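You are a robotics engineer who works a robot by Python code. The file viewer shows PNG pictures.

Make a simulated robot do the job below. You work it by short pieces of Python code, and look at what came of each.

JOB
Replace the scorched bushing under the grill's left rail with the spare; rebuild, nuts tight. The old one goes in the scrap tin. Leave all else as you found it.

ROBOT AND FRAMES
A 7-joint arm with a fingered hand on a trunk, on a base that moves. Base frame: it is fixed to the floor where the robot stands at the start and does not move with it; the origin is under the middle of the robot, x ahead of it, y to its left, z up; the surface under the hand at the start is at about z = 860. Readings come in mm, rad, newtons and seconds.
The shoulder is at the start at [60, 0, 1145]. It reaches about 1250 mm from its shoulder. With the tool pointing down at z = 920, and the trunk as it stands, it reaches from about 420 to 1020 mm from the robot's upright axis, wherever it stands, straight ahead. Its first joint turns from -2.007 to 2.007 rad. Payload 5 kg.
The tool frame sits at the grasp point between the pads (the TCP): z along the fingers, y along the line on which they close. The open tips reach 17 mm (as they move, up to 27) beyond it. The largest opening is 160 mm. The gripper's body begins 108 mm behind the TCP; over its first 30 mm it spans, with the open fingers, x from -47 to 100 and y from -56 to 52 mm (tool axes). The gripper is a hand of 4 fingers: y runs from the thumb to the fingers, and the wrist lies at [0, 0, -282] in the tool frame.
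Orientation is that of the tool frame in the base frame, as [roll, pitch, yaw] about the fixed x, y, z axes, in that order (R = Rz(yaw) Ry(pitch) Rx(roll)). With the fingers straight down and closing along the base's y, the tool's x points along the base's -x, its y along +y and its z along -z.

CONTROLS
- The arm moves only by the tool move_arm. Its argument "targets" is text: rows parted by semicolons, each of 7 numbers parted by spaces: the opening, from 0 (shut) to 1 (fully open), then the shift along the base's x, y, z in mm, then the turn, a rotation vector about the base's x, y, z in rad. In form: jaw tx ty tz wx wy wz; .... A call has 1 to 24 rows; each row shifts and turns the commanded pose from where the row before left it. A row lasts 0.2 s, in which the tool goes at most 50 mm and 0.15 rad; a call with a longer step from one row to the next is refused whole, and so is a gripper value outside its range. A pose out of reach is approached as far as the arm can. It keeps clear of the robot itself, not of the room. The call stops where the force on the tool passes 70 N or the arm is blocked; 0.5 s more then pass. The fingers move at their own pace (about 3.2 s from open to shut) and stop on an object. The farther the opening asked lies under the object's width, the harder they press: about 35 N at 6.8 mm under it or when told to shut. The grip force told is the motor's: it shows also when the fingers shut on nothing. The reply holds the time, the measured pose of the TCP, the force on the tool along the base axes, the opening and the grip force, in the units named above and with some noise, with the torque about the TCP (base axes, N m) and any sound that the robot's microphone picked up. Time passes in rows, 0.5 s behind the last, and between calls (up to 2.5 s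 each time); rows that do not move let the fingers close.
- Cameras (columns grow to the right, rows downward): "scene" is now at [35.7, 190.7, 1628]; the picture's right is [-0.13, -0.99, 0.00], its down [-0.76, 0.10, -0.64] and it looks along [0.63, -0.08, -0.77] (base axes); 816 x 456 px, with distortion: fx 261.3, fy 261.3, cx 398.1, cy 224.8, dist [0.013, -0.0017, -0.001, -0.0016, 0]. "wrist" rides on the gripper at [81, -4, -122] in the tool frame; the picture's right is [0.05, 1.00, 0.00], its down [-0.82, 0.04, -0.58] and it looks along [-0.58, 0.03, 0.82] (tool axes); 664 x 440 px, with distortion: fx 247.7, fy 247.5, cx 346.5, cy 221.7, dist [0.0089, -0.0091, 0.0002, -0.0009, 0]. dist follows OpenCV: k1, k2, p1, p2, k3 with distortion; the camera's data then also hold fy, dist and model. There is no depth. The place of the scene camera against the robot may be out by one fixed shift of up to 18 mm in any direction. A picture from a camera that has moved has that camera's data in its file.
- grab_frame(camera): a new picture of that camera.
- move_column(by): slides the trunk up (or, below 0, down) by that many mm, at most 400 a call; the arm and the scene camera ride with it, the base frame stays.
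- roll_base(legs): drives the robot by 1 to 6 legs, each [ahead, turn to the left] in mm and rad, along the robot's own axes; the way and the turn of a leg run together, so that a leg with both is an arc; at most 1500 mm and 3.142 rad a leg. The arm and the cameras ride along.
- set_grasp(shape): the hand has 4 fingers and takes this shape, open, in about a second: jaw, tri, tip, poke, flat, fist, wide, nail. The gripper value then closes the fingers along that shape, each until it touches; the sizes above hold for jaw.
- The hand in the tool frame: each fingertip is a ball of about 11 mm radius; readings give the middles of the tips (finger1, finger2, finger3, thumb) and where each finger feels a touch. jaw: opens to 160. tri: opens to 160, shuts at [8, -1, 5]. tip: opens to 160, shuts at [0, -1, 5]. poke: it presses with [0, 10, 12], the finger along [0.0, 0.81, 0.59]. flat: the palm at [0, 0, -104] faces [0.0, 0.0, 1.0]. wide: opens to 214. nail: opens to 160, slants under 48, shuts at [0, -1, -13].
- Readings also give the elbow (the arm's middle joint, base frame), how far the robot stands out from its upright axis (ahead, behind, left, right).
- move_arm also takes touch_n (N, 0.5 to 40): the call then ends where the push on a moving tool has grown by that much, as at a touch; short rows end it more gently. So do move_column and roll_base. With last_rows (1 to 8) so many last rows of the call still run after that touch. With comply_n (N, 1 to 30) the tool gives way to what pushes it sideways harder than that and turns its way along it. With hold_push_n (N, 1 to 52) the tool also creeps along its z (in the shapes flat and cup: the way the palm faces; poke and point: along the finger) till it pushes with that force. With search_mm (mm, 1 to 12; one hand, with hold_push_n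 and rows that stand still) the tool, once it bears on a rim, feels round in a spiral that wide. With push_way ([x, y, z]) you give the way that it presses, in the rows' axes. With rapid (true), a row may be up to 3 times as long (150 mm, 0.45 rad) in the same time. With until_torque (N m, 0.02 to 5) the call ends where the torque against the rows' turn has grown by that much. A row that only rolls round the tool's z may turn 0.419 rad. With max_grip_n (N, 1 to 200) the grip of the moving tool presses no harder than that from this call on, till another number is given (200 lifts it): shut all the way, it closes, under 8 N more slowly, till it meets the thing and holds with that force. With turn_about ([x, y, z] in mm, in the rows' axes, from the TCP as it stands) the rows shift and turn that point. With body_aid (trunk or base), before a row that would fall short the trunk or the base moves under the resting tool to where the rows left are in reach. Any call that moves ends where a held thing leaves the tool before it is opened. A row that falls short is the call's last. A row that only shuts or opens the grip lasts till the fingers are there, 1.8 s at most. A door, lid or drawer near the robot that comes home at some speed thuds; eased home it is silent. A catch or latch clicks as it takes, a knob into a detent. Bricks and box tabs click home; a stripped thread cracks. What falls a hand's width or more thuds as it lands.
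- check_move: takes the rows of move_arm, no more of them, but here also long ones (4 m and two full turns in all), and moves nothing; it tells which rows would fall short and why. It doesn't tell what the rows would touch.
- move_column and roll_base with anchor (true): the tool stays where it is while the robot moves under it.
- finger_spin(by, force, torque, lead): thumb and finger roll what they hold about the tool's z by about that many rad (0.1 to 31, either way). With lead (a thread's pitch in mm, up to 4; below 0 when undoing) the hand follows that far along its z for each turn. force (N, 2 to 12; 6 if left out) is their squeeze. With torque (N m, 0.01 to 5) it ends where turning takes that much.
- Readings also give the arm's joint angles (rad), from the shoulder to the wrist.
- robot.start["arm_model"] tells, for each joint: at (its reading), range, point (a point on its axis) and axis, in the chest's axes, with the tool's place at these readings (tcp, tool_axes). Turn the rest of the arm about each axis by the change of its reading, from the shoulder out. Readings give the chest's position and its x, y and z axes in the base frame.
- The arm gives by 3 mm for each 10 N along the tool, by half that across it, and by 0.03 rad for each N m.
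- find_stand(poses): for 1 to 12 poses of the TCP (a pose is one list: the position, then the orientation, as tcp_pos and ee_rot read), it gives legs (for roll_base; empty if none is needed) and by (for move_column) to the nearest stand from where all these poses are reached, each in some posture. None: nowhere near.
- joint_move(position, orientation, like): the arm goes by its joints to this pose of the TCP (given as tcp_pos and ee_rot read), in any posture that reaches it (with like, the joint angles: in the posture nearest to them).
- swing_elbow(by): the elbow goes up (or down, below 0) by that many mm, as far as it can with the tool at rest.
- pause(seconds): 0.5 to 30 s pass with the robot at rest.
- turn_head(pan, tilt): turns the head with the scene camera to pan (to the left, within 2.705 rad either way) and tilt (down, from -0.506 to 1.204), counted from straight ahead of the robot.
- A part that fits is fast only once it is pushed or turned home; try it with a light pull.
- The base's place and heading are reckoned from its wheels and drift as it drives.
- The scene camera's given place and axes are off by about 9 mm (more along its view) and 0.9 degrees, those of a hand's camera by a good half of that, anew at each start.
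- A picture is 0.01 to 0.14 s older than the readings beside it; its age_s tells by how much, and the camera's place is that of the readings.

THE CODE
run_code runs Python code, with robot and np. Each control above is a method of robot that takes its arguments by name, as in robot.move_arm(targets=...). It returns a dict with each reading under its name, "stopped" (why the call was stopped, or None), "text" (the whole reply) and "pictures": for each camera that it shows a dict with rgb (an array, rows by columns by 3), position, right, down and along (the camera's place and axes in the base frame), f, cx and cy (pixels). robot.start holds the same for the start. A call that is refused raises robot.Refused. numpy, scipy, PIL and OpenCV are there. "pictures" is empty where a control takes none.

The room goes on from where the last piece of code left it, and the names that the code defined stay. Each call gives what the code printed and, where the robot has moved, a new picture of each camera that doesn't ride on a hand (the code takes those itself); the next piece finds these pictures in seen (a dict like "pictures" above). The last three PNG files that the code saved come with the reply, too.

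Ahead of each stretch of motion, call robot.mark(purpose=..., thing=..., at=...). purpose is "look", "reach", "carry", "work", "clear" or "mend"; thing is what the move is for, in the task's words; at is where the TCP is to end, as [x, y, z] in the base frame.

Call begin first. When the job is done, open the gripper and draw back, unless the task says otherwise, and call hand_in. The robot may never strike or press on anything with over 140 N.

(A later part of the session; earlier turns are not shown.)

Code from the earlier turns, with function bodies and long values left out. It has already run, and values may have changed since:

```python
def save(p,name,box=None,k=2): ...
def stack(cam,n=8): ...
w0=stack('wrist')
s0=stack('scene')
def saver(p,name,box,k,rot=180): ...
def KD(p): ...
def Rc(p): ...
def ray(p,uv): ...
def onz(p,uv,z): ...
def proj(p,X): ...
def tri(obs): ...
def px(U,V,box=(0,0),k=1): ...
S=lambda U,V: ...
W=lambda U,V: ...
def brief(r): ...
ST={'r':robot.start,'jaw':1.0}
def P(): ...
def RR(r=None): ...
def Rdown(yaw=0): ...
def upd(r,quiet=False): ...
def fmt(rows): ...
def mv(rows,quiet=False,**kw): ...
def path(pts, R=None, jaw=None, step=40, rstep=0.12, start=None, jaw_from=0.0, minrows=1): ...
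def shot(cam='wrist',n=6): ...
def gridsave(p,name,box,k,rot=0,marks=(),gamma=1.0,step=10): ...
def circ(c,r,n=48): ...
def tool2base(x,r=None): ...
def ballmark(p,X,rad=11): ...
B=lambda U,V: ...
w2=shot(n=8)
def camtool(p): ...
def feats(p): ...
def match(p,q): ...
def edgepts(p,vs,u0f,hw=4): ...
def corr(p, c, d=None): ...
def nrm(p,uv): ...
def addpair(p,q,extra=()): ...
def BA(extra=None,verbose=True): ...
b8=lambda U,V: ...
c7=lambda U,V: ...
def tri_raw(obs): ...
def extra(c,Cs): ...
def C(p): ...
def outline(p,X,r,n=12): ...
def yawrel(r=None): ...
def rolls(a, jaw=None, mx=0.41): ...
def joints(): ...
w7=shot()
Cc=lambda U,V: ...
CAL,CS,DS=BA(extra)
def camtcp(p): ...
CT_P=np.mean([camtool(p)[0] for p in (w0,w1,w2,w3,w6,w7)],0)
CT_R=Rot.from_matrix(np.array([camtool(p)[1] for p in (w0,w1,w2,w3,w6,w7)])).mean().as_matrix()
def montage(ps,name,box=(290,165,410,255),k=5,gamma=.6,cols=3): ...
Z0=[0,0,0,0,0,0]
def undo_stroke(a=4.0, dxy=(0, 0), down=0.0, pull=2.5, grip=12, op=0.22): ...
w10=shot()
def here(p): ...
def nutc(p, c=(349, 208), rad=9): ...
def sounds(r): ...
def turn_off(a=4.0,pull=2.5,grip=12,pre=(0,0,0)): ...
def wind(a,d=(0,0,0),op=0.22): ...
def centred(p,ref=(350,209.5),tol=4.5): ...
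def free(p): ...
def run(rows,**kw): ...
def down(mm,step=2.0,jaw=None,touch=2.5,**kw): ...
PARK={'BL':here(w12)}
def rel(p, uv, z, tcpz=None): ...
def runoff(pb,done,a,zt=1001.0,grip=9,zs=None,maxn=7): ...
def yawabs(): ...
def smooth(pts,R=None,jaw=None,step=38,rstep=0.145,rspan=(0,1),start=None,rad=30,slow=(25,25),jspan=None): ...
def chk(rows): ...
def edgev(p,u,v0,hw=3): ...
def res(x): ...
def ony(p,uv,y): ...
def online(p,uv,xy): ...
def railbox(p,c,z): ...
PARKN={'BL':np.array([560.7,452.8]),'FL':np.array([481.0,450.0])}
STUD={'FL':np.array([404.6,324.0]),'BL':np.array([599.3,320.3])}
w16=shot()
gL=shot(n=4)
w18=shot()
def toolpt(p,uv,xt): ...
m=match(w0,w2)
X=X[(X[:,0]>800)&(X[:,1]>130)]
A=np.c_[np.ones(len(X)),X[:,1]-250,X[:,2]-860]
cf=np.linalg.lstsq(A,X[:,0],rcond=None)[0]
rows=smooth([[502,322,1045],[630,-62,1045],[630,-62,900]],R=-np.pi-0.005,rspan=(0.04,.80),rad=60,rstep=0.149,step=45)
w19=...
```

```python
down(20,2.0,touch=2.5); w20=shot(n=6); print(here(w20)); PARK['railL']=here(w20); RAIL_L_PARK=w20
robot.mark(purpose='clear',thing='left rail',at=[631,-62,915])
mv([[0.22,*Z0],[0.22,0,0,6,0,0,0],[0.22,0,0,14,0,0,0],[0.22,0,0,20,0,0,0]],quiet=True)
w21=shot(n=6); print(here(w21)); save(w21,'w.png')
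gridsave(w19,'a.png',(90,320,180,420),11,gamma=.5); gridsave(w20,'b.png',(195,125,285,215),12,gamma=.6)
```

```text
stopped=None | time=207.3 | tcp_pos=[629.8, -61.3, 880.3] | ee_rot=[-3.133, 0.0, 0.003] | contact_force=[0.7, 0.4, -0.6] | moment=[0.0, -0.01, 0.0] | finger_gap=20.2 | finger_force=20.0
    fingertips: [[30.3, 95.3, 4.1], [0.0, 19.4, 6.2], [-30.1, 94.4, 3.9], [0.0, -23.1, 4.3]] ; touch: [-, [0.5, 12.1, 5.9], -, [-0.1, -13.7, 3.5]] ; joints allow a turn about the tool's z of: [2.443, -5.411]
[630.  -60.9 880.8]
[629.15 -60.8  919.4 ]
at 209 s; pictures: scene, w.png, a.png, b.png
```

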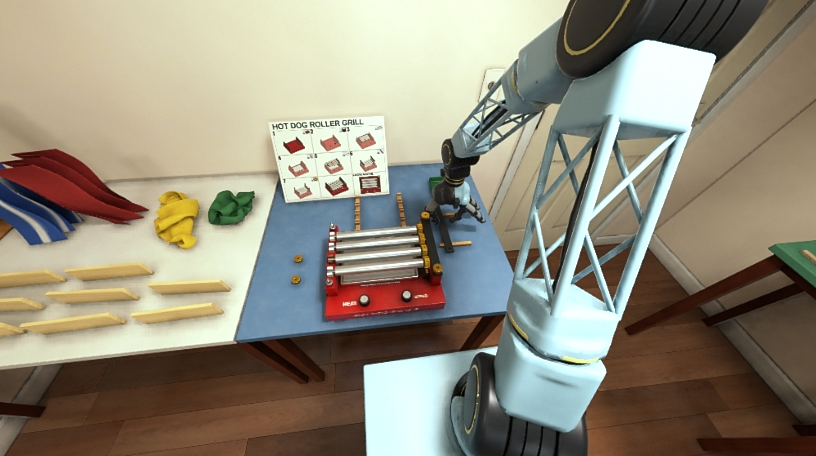

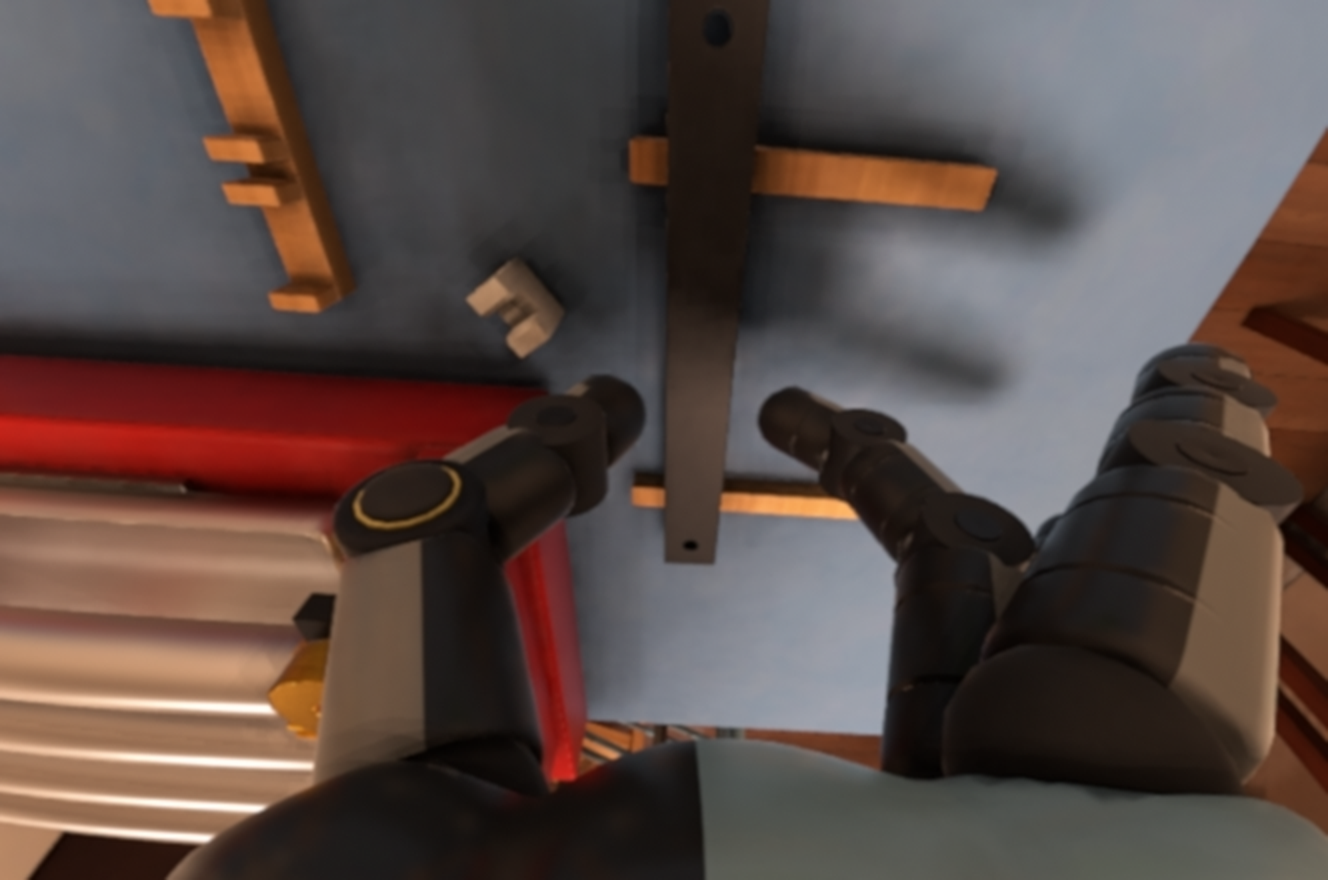

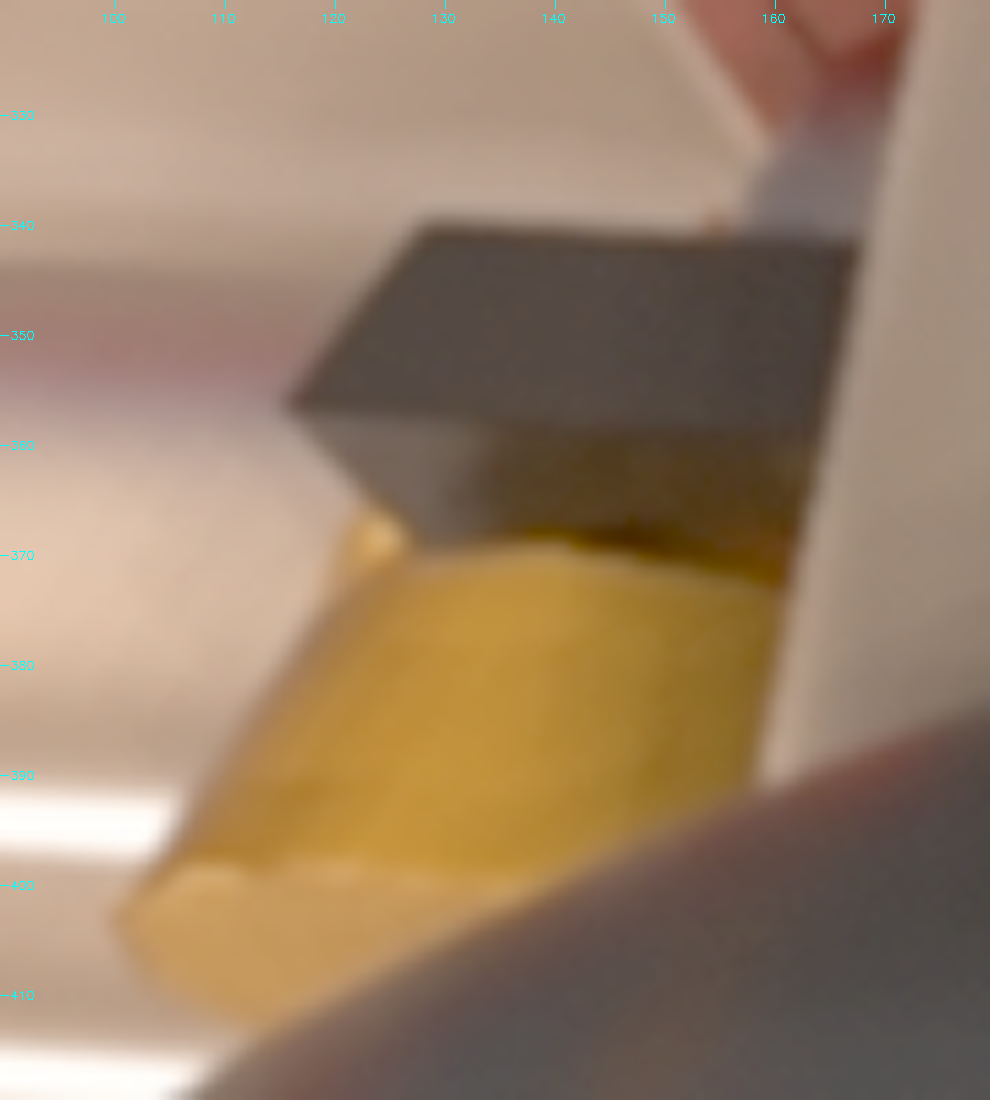

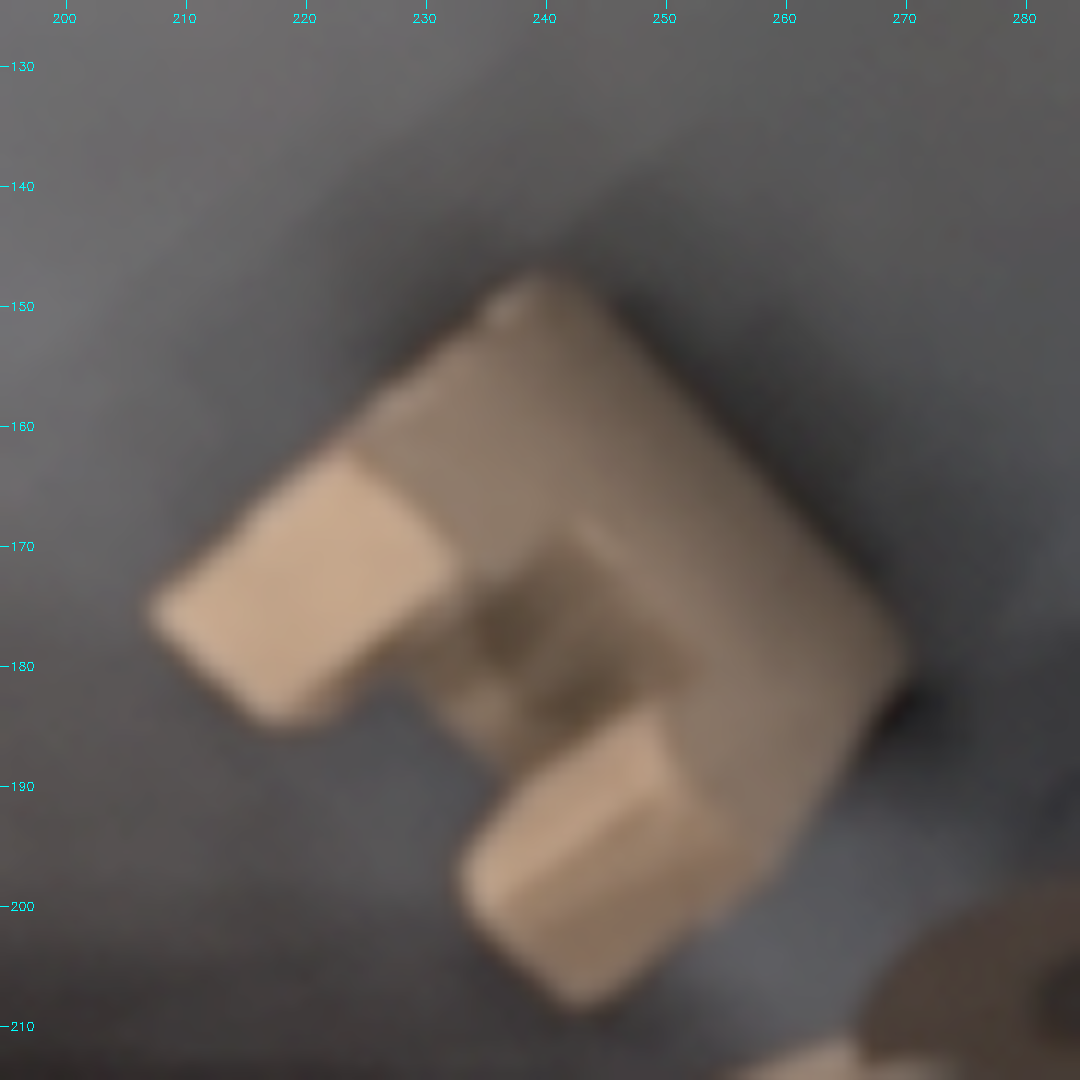

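```python
br=onz(C(w16),(11.8,284.5),991); print(br)
robot.mark(purpose='reach',thing='back nut of the right rail',at=[594,22,1018])
rows=smooth([[629,-58,1035],[594,22,1035],[594,22,1018]],R=-3.75,jaw=0.22,rspan=(0.45,1),rad=40)
if chk(rows): run(rows)
joints(); w22=shot(); print(here(w22),nutc(w22,(350,192))); save(w22,'w.png')
print(rel(w22,nutc(w22,(350,192)),992.3))
gridsave(w22,'a.png',(300,150,420,260),9,gamma=.6)
```

```text
[596.04358628  22.45439055 991.        ]
8 rows: every row is in reach
stopped=None | time=211.5 | tcp_pos=[595.0, 21.4, 1020.0] | ee_rot=[-3.132, -0.004, -0.616] | contact_force=[-0.7, -0.3, -0.4] | moment=[0.06, -0.02, -0.04] | finger_gap=36.6 | finger_force=0.1
    fingertips: [[29.7, 125.6, -15.3], [0.8, 28.2, 6.3], [-30.3, 125.3, -14.7], [-0.2, -30.1, 4.2]] ; joints allow a turn about the tool's z of: [1.745, -6.283]
   joints [0.227, 0.314, 0.302, 2.096, -0.129, 0.74, 2.346] elbow [251.7, -27.9, 1610.7] yaw 2.526
[ 595.65   22.4  1019.35] [352.01925259 192.61079773]
[ -1.03577348  -1.24088174 -27.05      ]
at 211 s; pictures: scene, w.png, a.png
```

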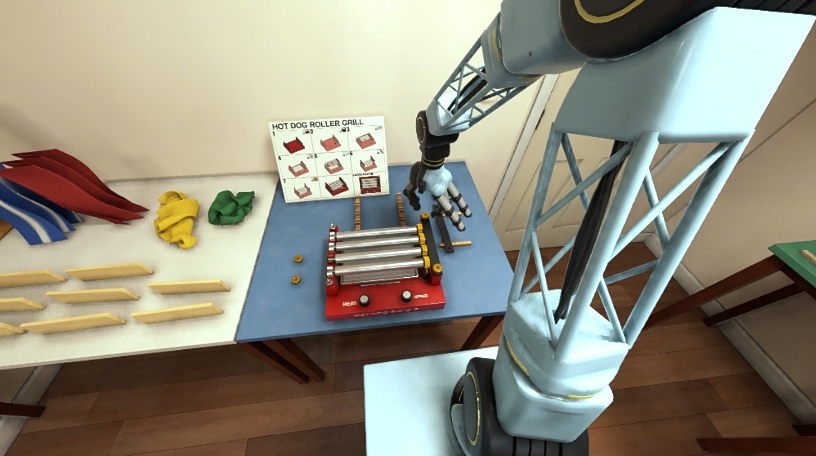

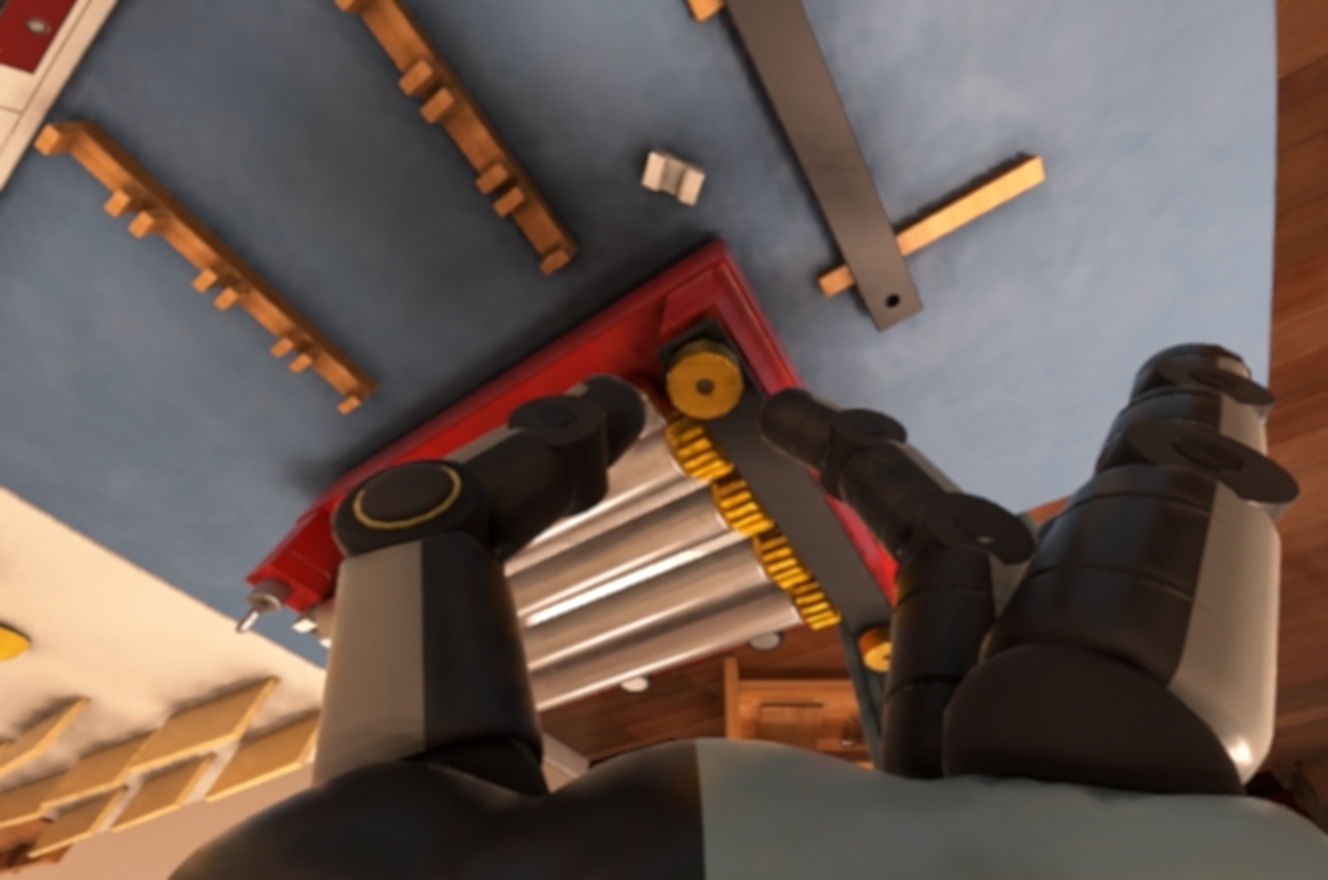

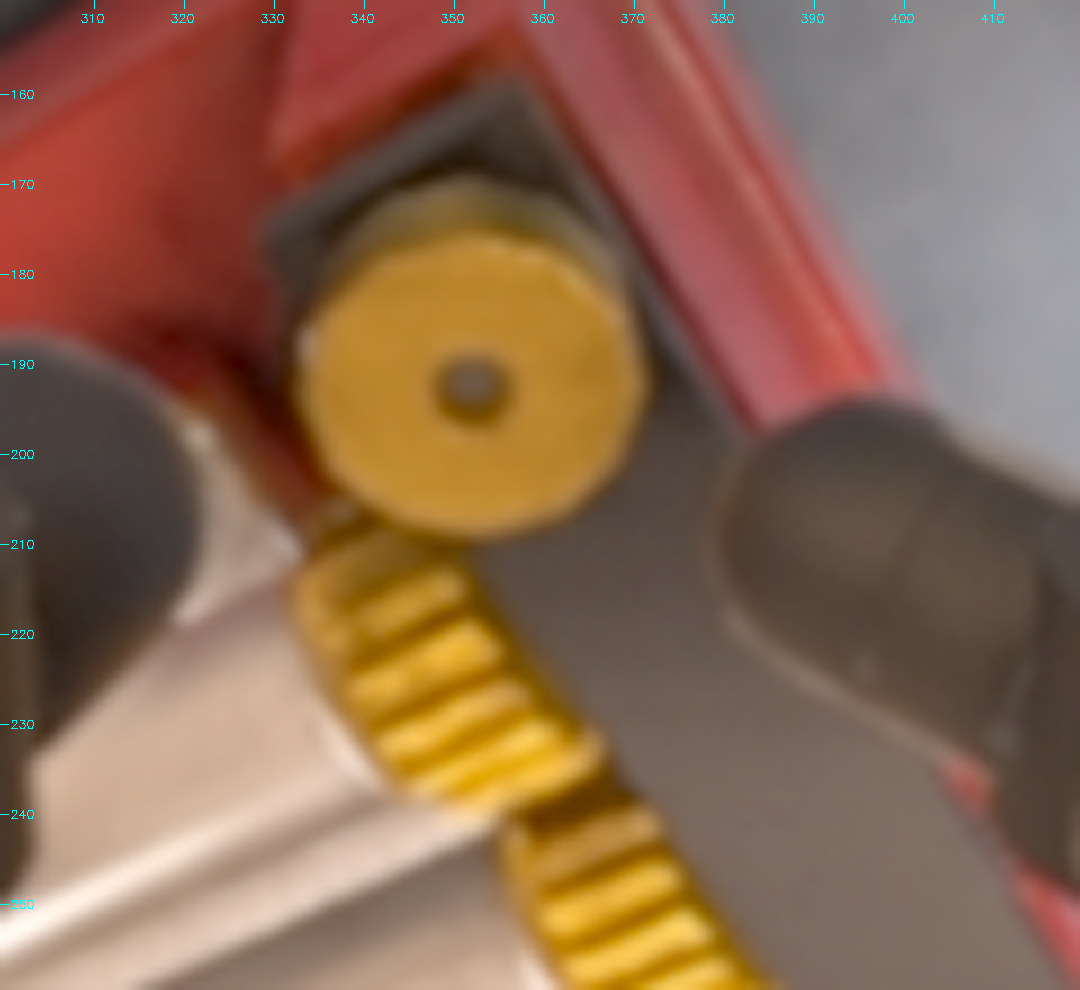

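```python
v=rel(w22,nutc(w22,(350,192)),992.3); d=v+[0,0,7.9]
tilt=(Rdown(yawrel())*RR().inv()).as_rotvec()
robot.mark(purpose='reach',thing='back nut of the right rail',at=[594.6,21.2,1000])
mv([[0.22,d[0],d[1],-8,tilt[0],tilt[1],0],[0.22,0,0,(d[2]+8)/2,0,0,0],[0.22,0,0,(d[2]+8)/2,0,0,0]],touch_n=4,quiet=True)
pa=shot(n=3); print(here(pa),nutc(pa),rel(pa,nutc(pa),992.3),ST['r']['stopped'])
ps=[pa]
if centred(pa,(350,207.5),3.5):
    robot.mark(purpose='work',thing='back nut of the right rail',at=[594.6,21.2,1000])
    G=0.125
    r=mv([[G,*Z0],[G,*Z0],[G,0,0,0,0,0,0.1],[G,0,0,0,0,0,0.2]]+rolls(4.2,G),max_grip_n=12); joints(); pb=shot(n=2); ps.append(pb); print(here(pb),nutc(pb))
montage(ps,'a.png',box=(315,165,385,240),k=7,cols=4,gamma=.5)
```

```text
[ 595.    20.6 1000. ] [349.72770031 207.11119622] [-0.37561094  0.07819824 -7.7       ] None
stopped=None | time=216.9 | tcp_pos=[595.0, 20.9, 1001.7] | ee_rot=[-3.137, 0.009, -2.387] | contact_force=[2.9, 1.9, 1.8] | moment=[-0.02, -0.05, -0.03] | finger_gap=21.5 | finger_force=6.7
    fingertips: [[30.1, 93.9, 5.2], [-0.3, 19.6, 6.1], [-29.8, 94.8, 5.0], [0.0, -21.5, 3.6]] ; touch: [-, [-1.2, 11.7, 6.5], -, [1.4, -12.9, 6.3]] ; joints allow a turn about the tool's z of: [6.283, -1.745]
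   joints [0.96, 0.771, 1.321, 2.108, -0.911, 1.021, -1.468] elbow [297.4, -268.0, 1496.8] yaw 0.755
[ 594.85   20.6  1001.8 ] [350.75324062 206.44381607]
at 217 s; pictures: scene, a.png
```

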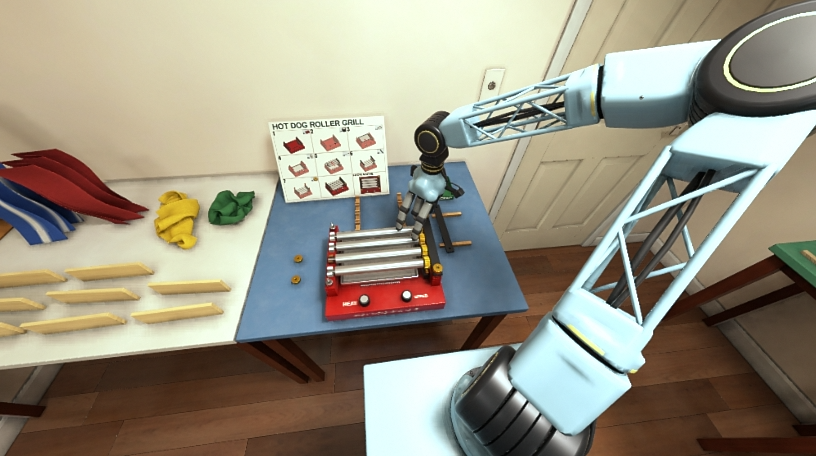

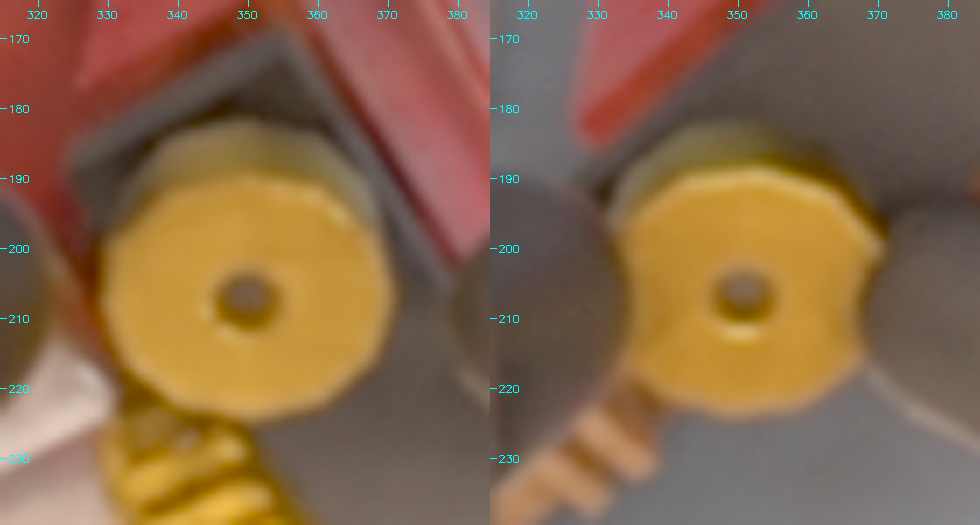

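```python
def wind(a,d=(0,0,0),op=0.22,hop=0):
    s=np.sign(a); d=np.array(d,float)
    if hop: rows=[[op,*Z0],[op,d[0],d[1],hop,0,0,s*0.14]]+rolls(a-s*0.28,op)+[[op,0,0,d[2]-hop,0,0,s*0.14]]
    else: rows=[[op,*Z0],[op,*d,0,0,s*0.14]]+rolls(a-s*0.14,op)
    r=mv(rows,quiet=True); p=shot(n=2)
    print(f"  wound: yaw {yawabs():.2f} j7 {r['joint angles'][6]} at {here(p).round(1)} f {r['contact_force']} nut {nutc(p).round(1)} stop {r['stopped']}",sounds(r))
    return p
def runoff(pb,done,a,zt=1001.0,grip=9,zs=None,maxn=7,hop=0,pullfrom=24.8):
    ps=[]; zs=zs or zt; pulled=0
    for i in range(maxn):
        f=np.array(pb['r'].get('mean force',pb['r']['contact_force']))
        d=np.r_[np.clip(0.08*f[:2],-.5,.5),np.clip(0.5*(zt-zs),-0.7,1.5)-pulled]
        pa=wind(-a,d,hop=hop); ps.append(pa); zs=here(pa)[2]
        if not centred(pa,(350,208),5): print('not centred'); return ps,False
        done+=a; pulled=2.8 if done>pullfrom else 0
        pb=turn_off(a=a,pull=pulled,grip=grip if not pulled else 12); ps.append(pb); print('   total',round(done,1))
        if pb['r']['stopped'] or pb['r']['finger_gap']<15: return ps,False
        if pulled and free(pb): return ps,True
    return ps,False
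ps,ok=runoff(pb,4.5,4.5,zt=1000.5,zs=1000.5,hop=4); print(ok)
montage(ps,'a.png',box=(315,165,385,240),k=4,cols=4,gamma=.5)
```

```text
wound: yaw -3.76 j7 2.36 at [ 594.4   20.3 1000.4] f [0.3, -0.5, 0.4] nut [348.9 208. ] stop None []
  turned: yaw 0.75 at [ 594.9   20.8 1000.6] f [0.7, 2.6, 2.1] Mz -0.03 gap 18.7 9.1 nut [350.4 208.5] stop None []
   total 9.0
  wound: yaw -3.75 j7 2.36 at [595.   21.6 998.8] f [-0.8, -0.1, 0.2] nut [350.5 208. ] stop None []
  turned: yaw 0.76 at [595.4  21.2 999.8] f [2.9, -0.1, 0.3] Mz -0.08 gap 21.3 8.6 nut [350.5 208.9] stop None []
   total 13.5
  wound: yaw -3.76 j7 2.37 at [595.9  21.4 999.8] f [-0.7, -0.8, 1.0] nut [352.1 209.4] stop None []
  turned: yaw 0.76 at [ 595.5   21.2 1000.6] f [-0.2, -0.9, -0.6] Mz -0.01 gap 20.2 9.2 nut [350.7 208.7] stop None []
   total 18.0
  wound: yaw -3.75 j7 2.361 at [ 596.1   22.4 1000.2] f [0.2, 0.9, 0.2] nut [351.9 209.1] stop None []
  turned: yaw 0.75 at [595.6  20.5 999.8] f [0.6, -0.2, 0.4] Mz -0.04 gap 20.7 8.9 nut [351.3 209.7] stop None []
   total 22.5
  wound: yaw -3.76 j7 2.365 at [ 594.6   21.2 1000.7] f [0.6, 0.6, 0.5] nut [351.1 208.7] stop None []
  turned: yaw 0.75 at [ 595.4   20.8 1003.4] f [0.34, 0.27, -0.37] Mz 0.01 gap 22.7 12.2 nut [350.6 208.2] stop None []
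   total 27.0
True
at 260 s; pictures: scene, a.png
```

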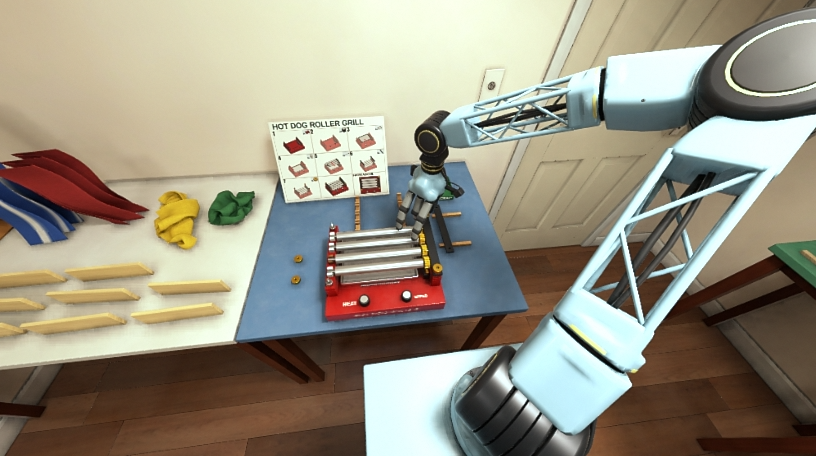

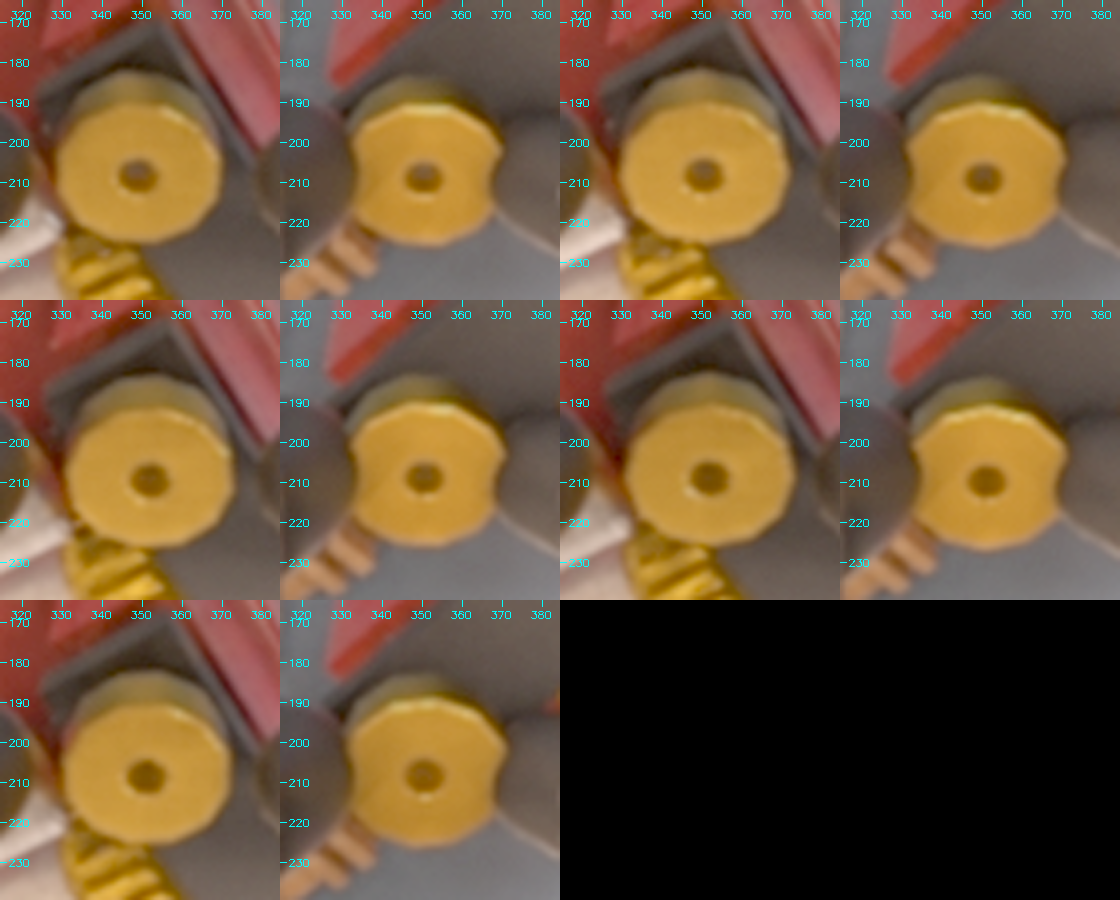

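```python
STUD['BR']=np.array([595.3,21.1])
print(onz(seen['scene'],(526,310),860).round())
def park(name,xy,yaw,via=None,top=1035):
    r=mv([[0,0,0,3,0,0,0]]*2+[[0,0,0,10,0,0,0]],touch_n=5,quiet=True); print(r['stopped'],r['contact_force'],r['finger_gap'])
    if r['stopped']: return
    p=P(); rows=smooth([[p[0],p[1],top]]+(via or [])+[[xy[0],xy[1],top-10],[xy[0],xy[1],886]],R=yaw,rspan=(0.05,.65),rad=50)
    if not chk(rows): return
    run(rows,quiet=True); pz=shot(n=2); print(here(pz),nutc(pz))
    r=down(14,2.0); pz=shot(n=3); print(here(pz),nutc(pz)); PARK[name]=(here(pz),yawrel()); return pz
robot.mark(purpose='carry',thing='back nut of the right rail',at=[480,-185,878])
pz=park('BR',(480,-185),0.75); save(pz,'w.png'); joints()
```

```text
[ 289. -231.  860.]
None [-0.2, 0.7, -1.1] 22.7
12 rows: every row is in reach
[ 479.5  -185.25  887.  ] [350.4744382  208.72768911]
stopped=stopped in row 6: the force on the tool changed by as much as was asked; the commanded pose now lies on the row's line, as far along as the tool got | time=266.2 | tcp_pos=[480.6, -185.8, 878.7] | ee_rot=[-3.139, 0.005, -2.393] | contact_force=[0.0, 0.7, 0.9] | moment=[0.0, 0.01, -0.02] | finger_gap=23.0 | finger_force=12.2
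    fingertips: [[29.7, 94.8, 4.9], [0.2, 20.5, 5.8], [-29.4, 94.1, 3.8], [0.8, -24.0, 2.7]] ; touch: [-, [2.4, 12.8, 7.0], -, [-0.8, -14.6, 4.7]] ; joints allow a turn about the tool's z of: [6.283, -1.396]
[ 481.25 -186.65  878.45] [350.22129235 208.85505143]
   joints [1.393, 0.909, 1.199, 2.332, -1.251, 0.883, -1.621] elbow [173.3, -394.1, 1441.1] yaw 0.749
at 266 s; pictures: scene, w.png
```

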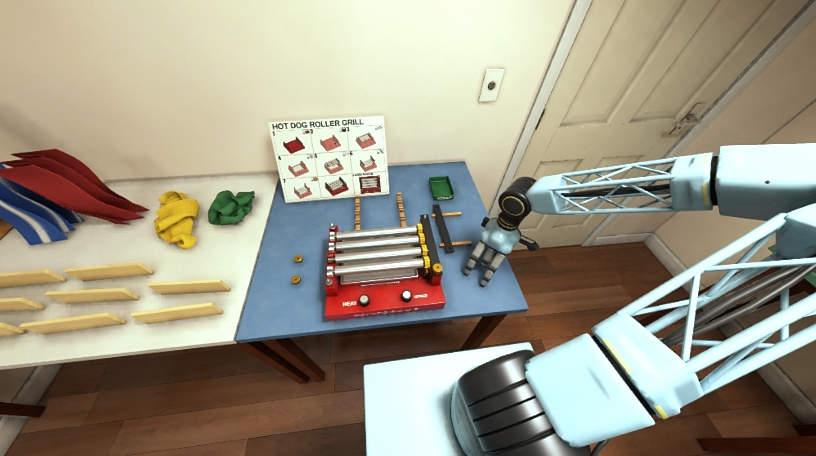

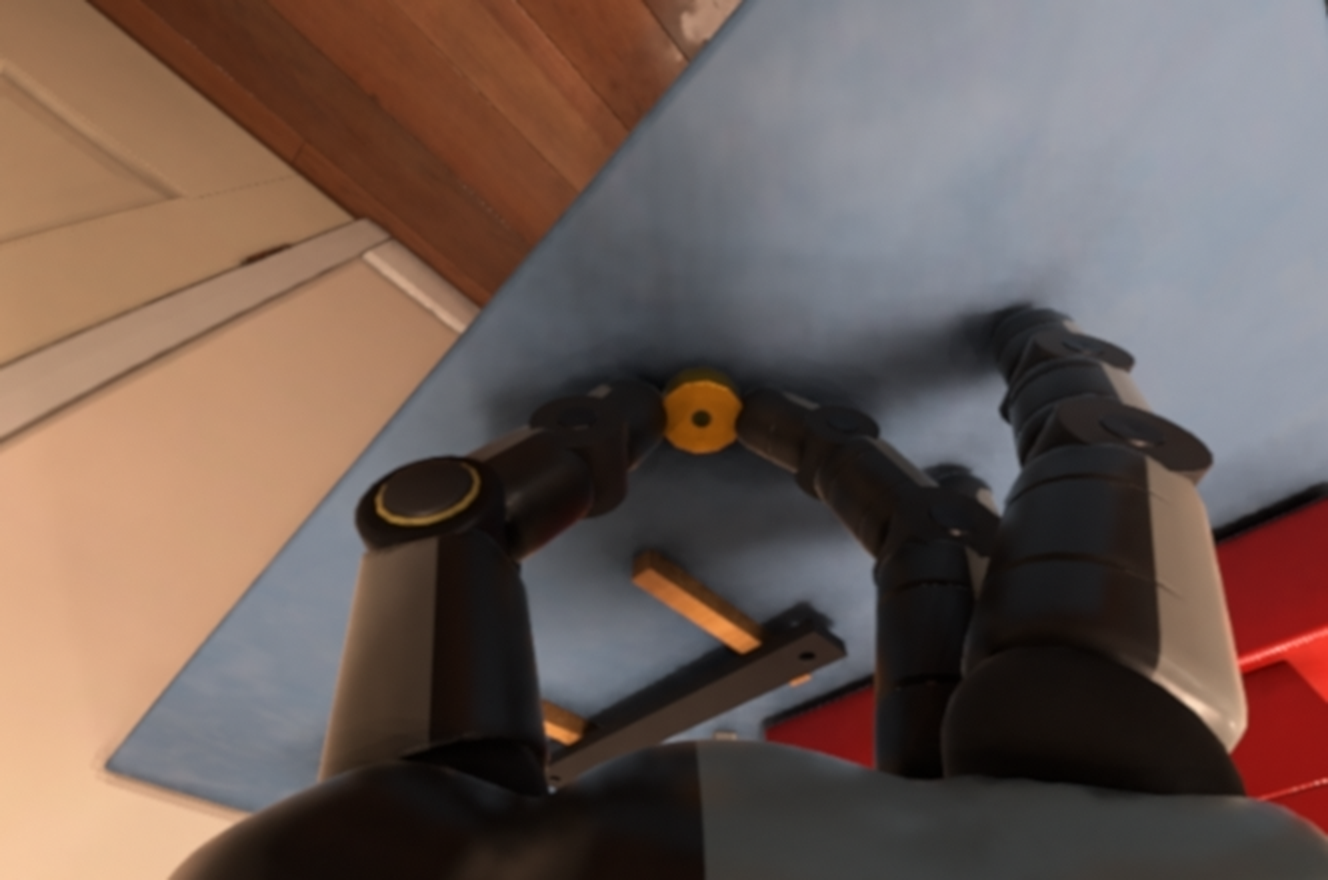

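```python
def letgo(name):
    mv([[0.25,*Z0],[0.25,0,0,8,0,0,0],[0.25,0,0,14,0,0,0]],quiet=True)
    p=shot(n=3); c=nutc(p,(350,192)); PARKN[name]=(here(p)+rel(p,c,here(p)[2]-(here(p)[2]-870.5)))[:2]; print(here(p),c,PARKN[name]); return p
robot.mark(purpose='clear',thing='back nut of the right rail',at=[481,-186,900])
pl=letgo('BR')
robot.mark(purpose='reach',thing='front nut of the right rail',at=[400.5,24.8,1018])
rows=smooth([[470,-170,1035],[400.5,24.8,1035],[400.5,24.8,1018]],R=-0.8,jaw=0.22,rspan=(0.2,1),rad=50)
if chk(rows): run(rows)
joints(); w23=shot(); print(here(w23),nutc(w23,(350,192))); save(w23,'w.png')
print(rel(w23,nutc(w23,(350,192)),992.3))
montage([pl,w23],'a.png',box=(300,150,420,260),k=6)
print(robot.check_move(targets=fmt([[0.22,0,0,-17,0,0,0]]+rolls(2.4,0.22)+rolls(-4.6,0.22)))['text'])
```

```text
[ 481.05 -187.55  899.1 ] [351.10506123 192.62310157] [ 481.21374641 -185.82169918]
14 rows: every row is in reach
stopped=None | time=271.8 | tcp_pos=[401.2, 28.0, 1018.3] | ee_rot=[-3.136, 0.008, 2.338] | contact_force=[-0.5, 0.8, 0.5] | moment=[-0.04, 0.02, 0.02] | finger_gap=33.9 | finger_force=0.1
    fingertips: [[30.4, 125.1, -15.0], [-0.1, 27.8, 6.4], [-29.9, 125.0, -15.4], [0.2, -31.0, 4.4]] ; joints allow a turn about the tool's z of: [3.491, -3.665]
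   joints [1.592, 0.14, 1.742, 2.529, -0.246, 0.649, -0.417] elbow [101.1, -63.6, 1641.9] yaw -0.804
[ 399.35   27.8  1018.25] [346.79239019 196.85315322]
[  1.13819294  -3.81269498 -25.95      ]
every row is in reach
fingertips at the last pose, as now bent (base frame): [[447.0, -93.0, 1017.0], [403.0, -1.0, 997.0], [388.0, -102.0, 1018.0], [395.0, 57.0, 999.0]]
at 272 s; pictures: scene, w.png, a.png
```

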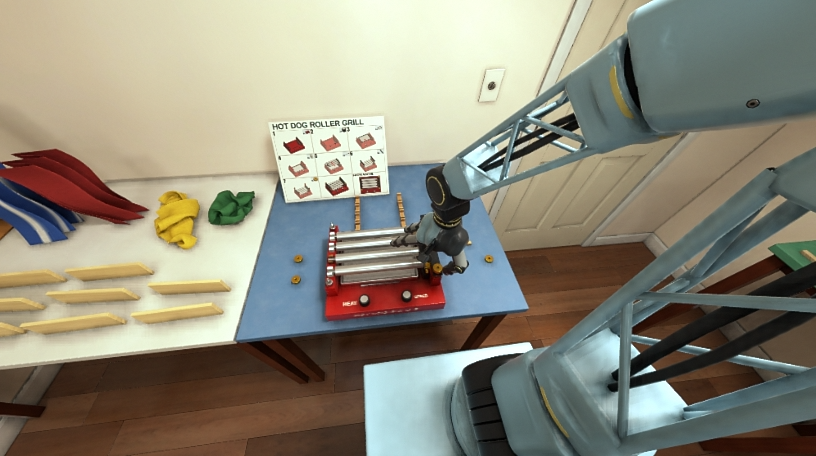

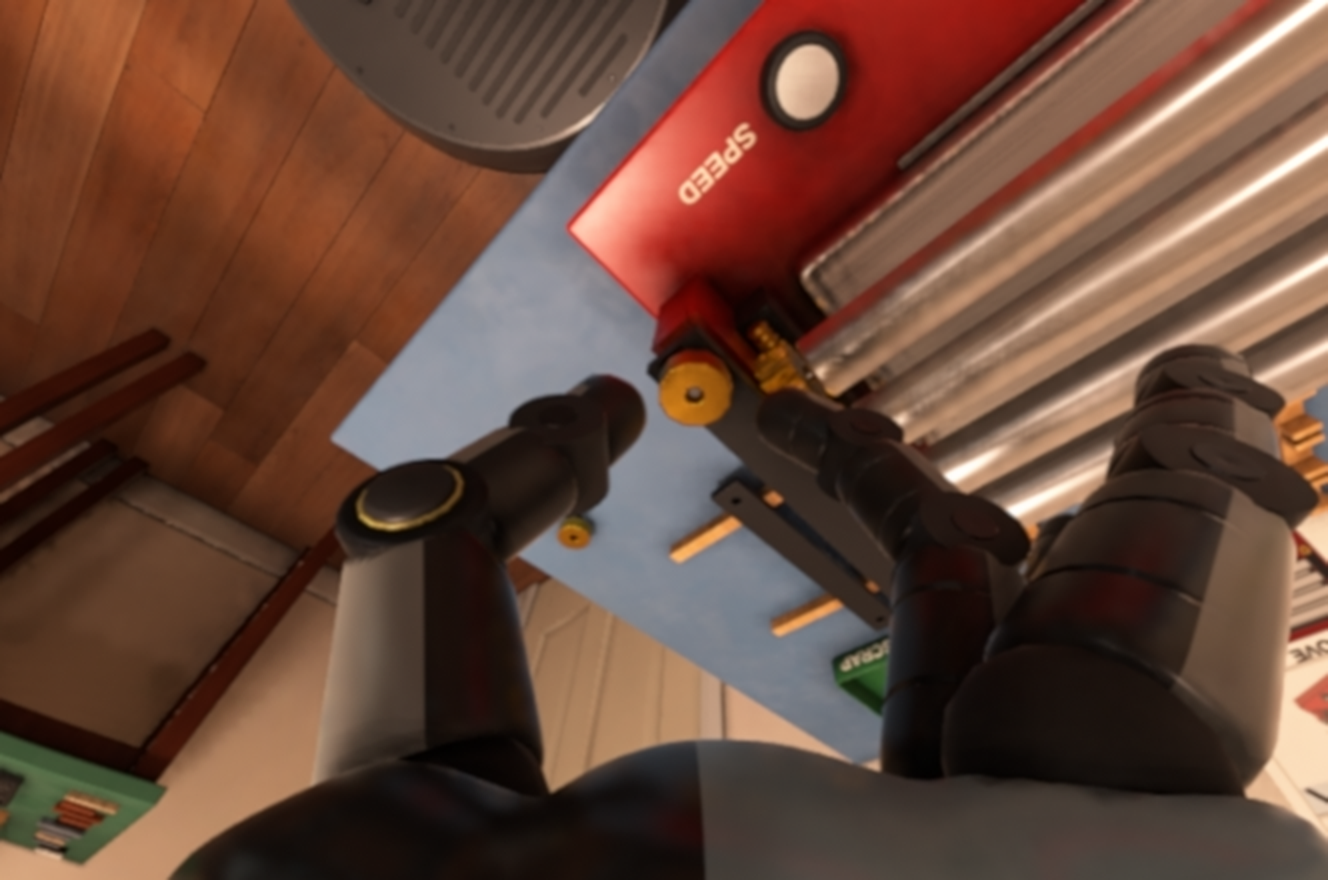

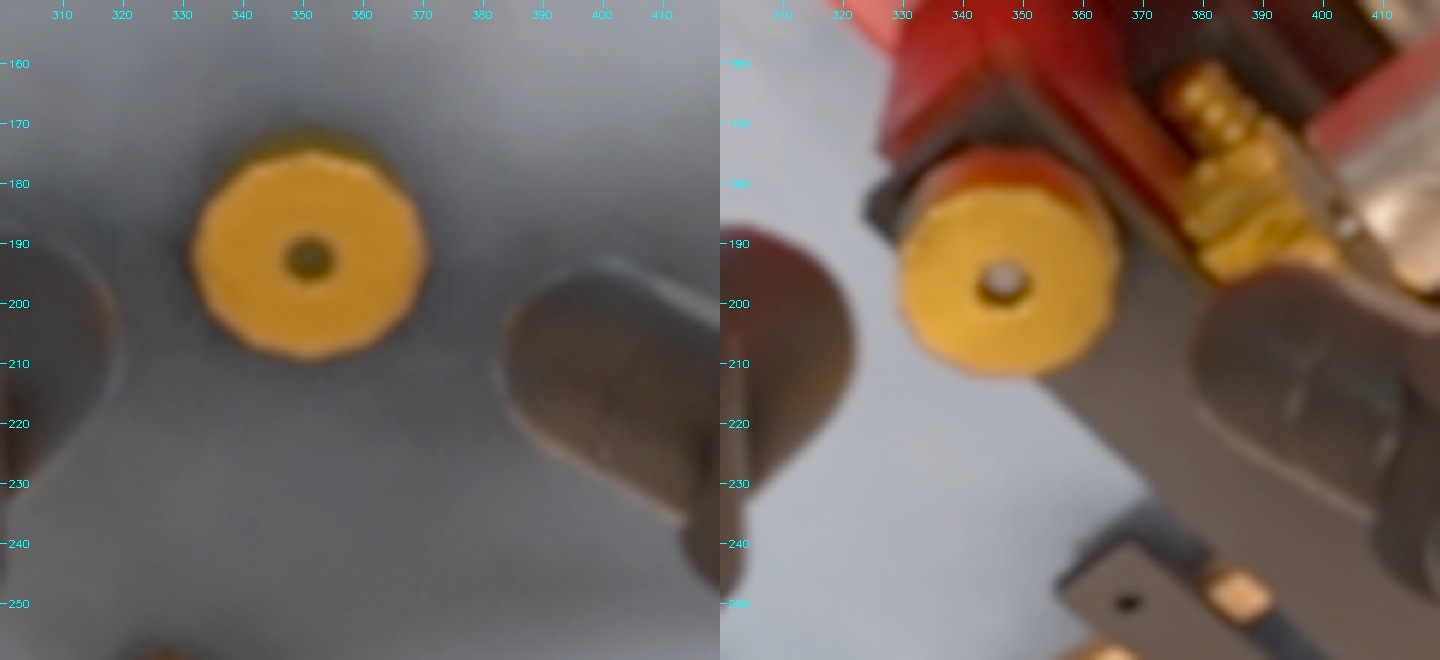

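```python
v=rel(w23,nutc(w23,(348,196)),992.3); d=v+[0,0,7.7]
tilt=(Rdown(yawrel())*RR().inv()).as_rotvec()*0.7
robot.mark(purpose='reach',thing='front nut of the right rail',at=[400.5,24.0,1000])
mv([[0.22,d[0],d[1],-6,tilt[0],tilt[1],0],[0.22,0,0,(d[2]+6)/2,0,0,0],[0.22,0,0,(d[2]+6)/2,0,0,0]],touch_n=4,quiet=True)
pa=shot(n=3); v=rel(pa,nutc(pa),992.3); print(here(pa),nutc(pa),v,ST['r']['stopped'])
ps=[pa]
if centred(pa,(350,207.5),4.5):
    robot.mark(purpose='work',thing='front nut of the right rail',at=[400.5,24.0,1000])
    r=mv([[0.22,v[0],v[1],0,0,0,0],[0,*Z0],[0,*Z0],[0,0,0,0,0,0,0.1],[0,0,0,0,0,0,0.2]]+rolls(2.25,0,0.33),max_grip_n=11); joints(); pb=shot(n=2); ps.append(pb); print(here(pb),nutc(pb))
montage(ps,'a.png',box=(315,165,385,240),k=7,cols=4,gamma=.5)
```

```text
[ 399.65   21.9  1000.8 ] [351.01724153 204.96963916] [ 0.12924058  1.28550835 -8.5       ] None
stopped=None | time=276.7 | tcp_pos=[400.8, 25.8, 1003.0] | ee_rot=[3.139, 0.002, -1.384] | contact_force=[-3.5, -0.9, 4.3] | moment=[-0.02, 0.03, 0.01] | finger_gap=20.0 | finger_force=5.9
    fingertips: [[30.0, 105.2, 0.2], [0.5, 21.6, 5.8], [-30.5, 105.1, 0.0], [-0.3, -21.5, 4.1]] ; touch: [-, [-0.6, 14.1, 9.3], -, [1.3, -11.9, 8.7]] ; joints allow a turn about the tool's z of: [6.109, -1.047]
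   joints [1.307, 0.808, 1.731, 2.539, -0.969, 1.042, -2.197] elbow [194.6, -331.7, 1499.9] yaw 1.758
[ 401.05   25.6  1003.25] [352.38740058 203.47251379]
at 277 s; pictures: scene, a.png
```

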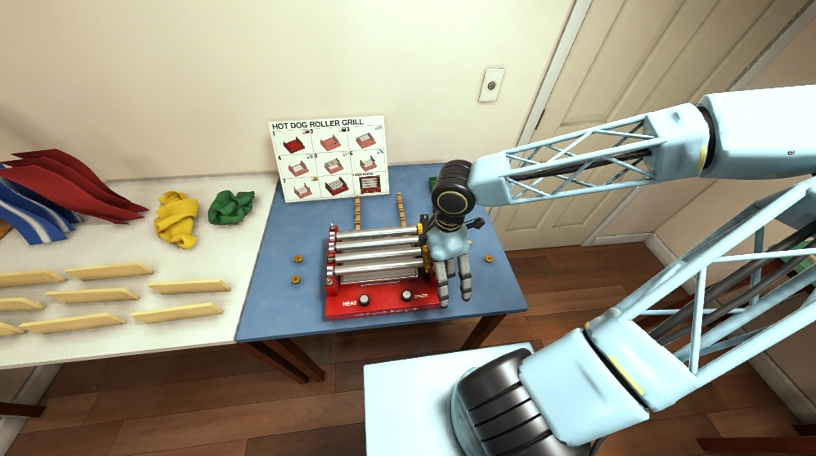

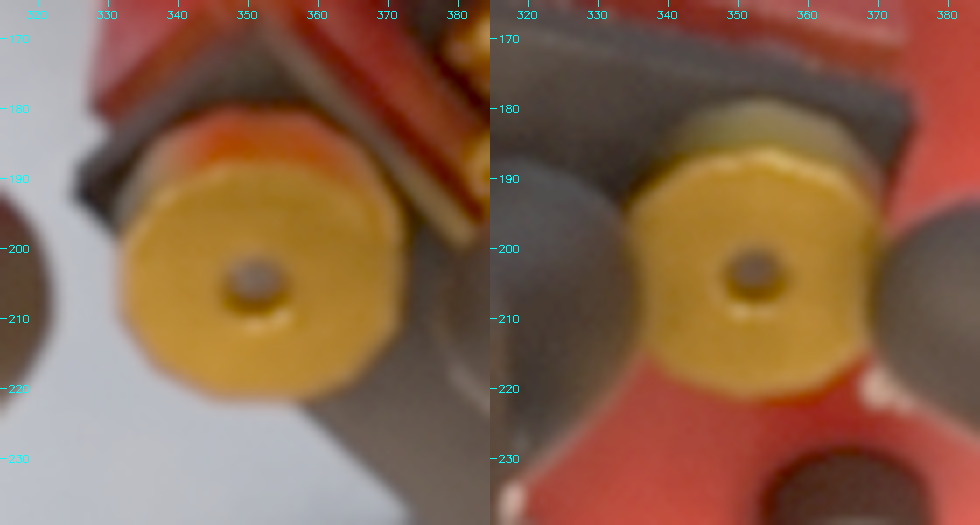

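```python
def rolls(a,jaw=None,mx=None):
    mx=mx or ST.get('mx',0.41); n=int(np.ceil(abs(a)/mx)); return [[ST['jaw'] if jaw is None else jaw,0,0,0,0,0,a/n]]*n
ST['mx']=0.35
pa=wind(-2.55,(-0.2,0,-2.2),hop=2); v=rel(pa,nutc(pa),992.6); print(v)
ps=[pa]
if centred(pa,(350,207.5),4.5):
    pb=turn_off(a=2.55,pull=0,grip=10); ps.append(pb); print(ST['r']['touch'], rel(pb,nutc(pb),993))
montage(ps,'a.png',box=(315,165,385,240),k=7,cols=4,gamma=.5)
```

```text
wound: yaw -0.81 j7 -0.45 at [400.5  22.6 999.4] f [0.4, 0.3, 0.3] nut [349.3 205.2] stop None []
[-1.30033467  1.05285087 -6.85      ]
  turned: yaw 1.76 at [401.   25.2 999.6] f [-3.7, 1.6, 2.4] Mz -0.03 gap 22.7 9.6 nut [352.9 207.7] stop None []
[None, [-1.2, 14.1, 5.3], None, [0.4, -11.3, 5.8]] [-2.19227141 -0.41715964 -6.65      ]
at 285 s; pictures: scene, a.png
```

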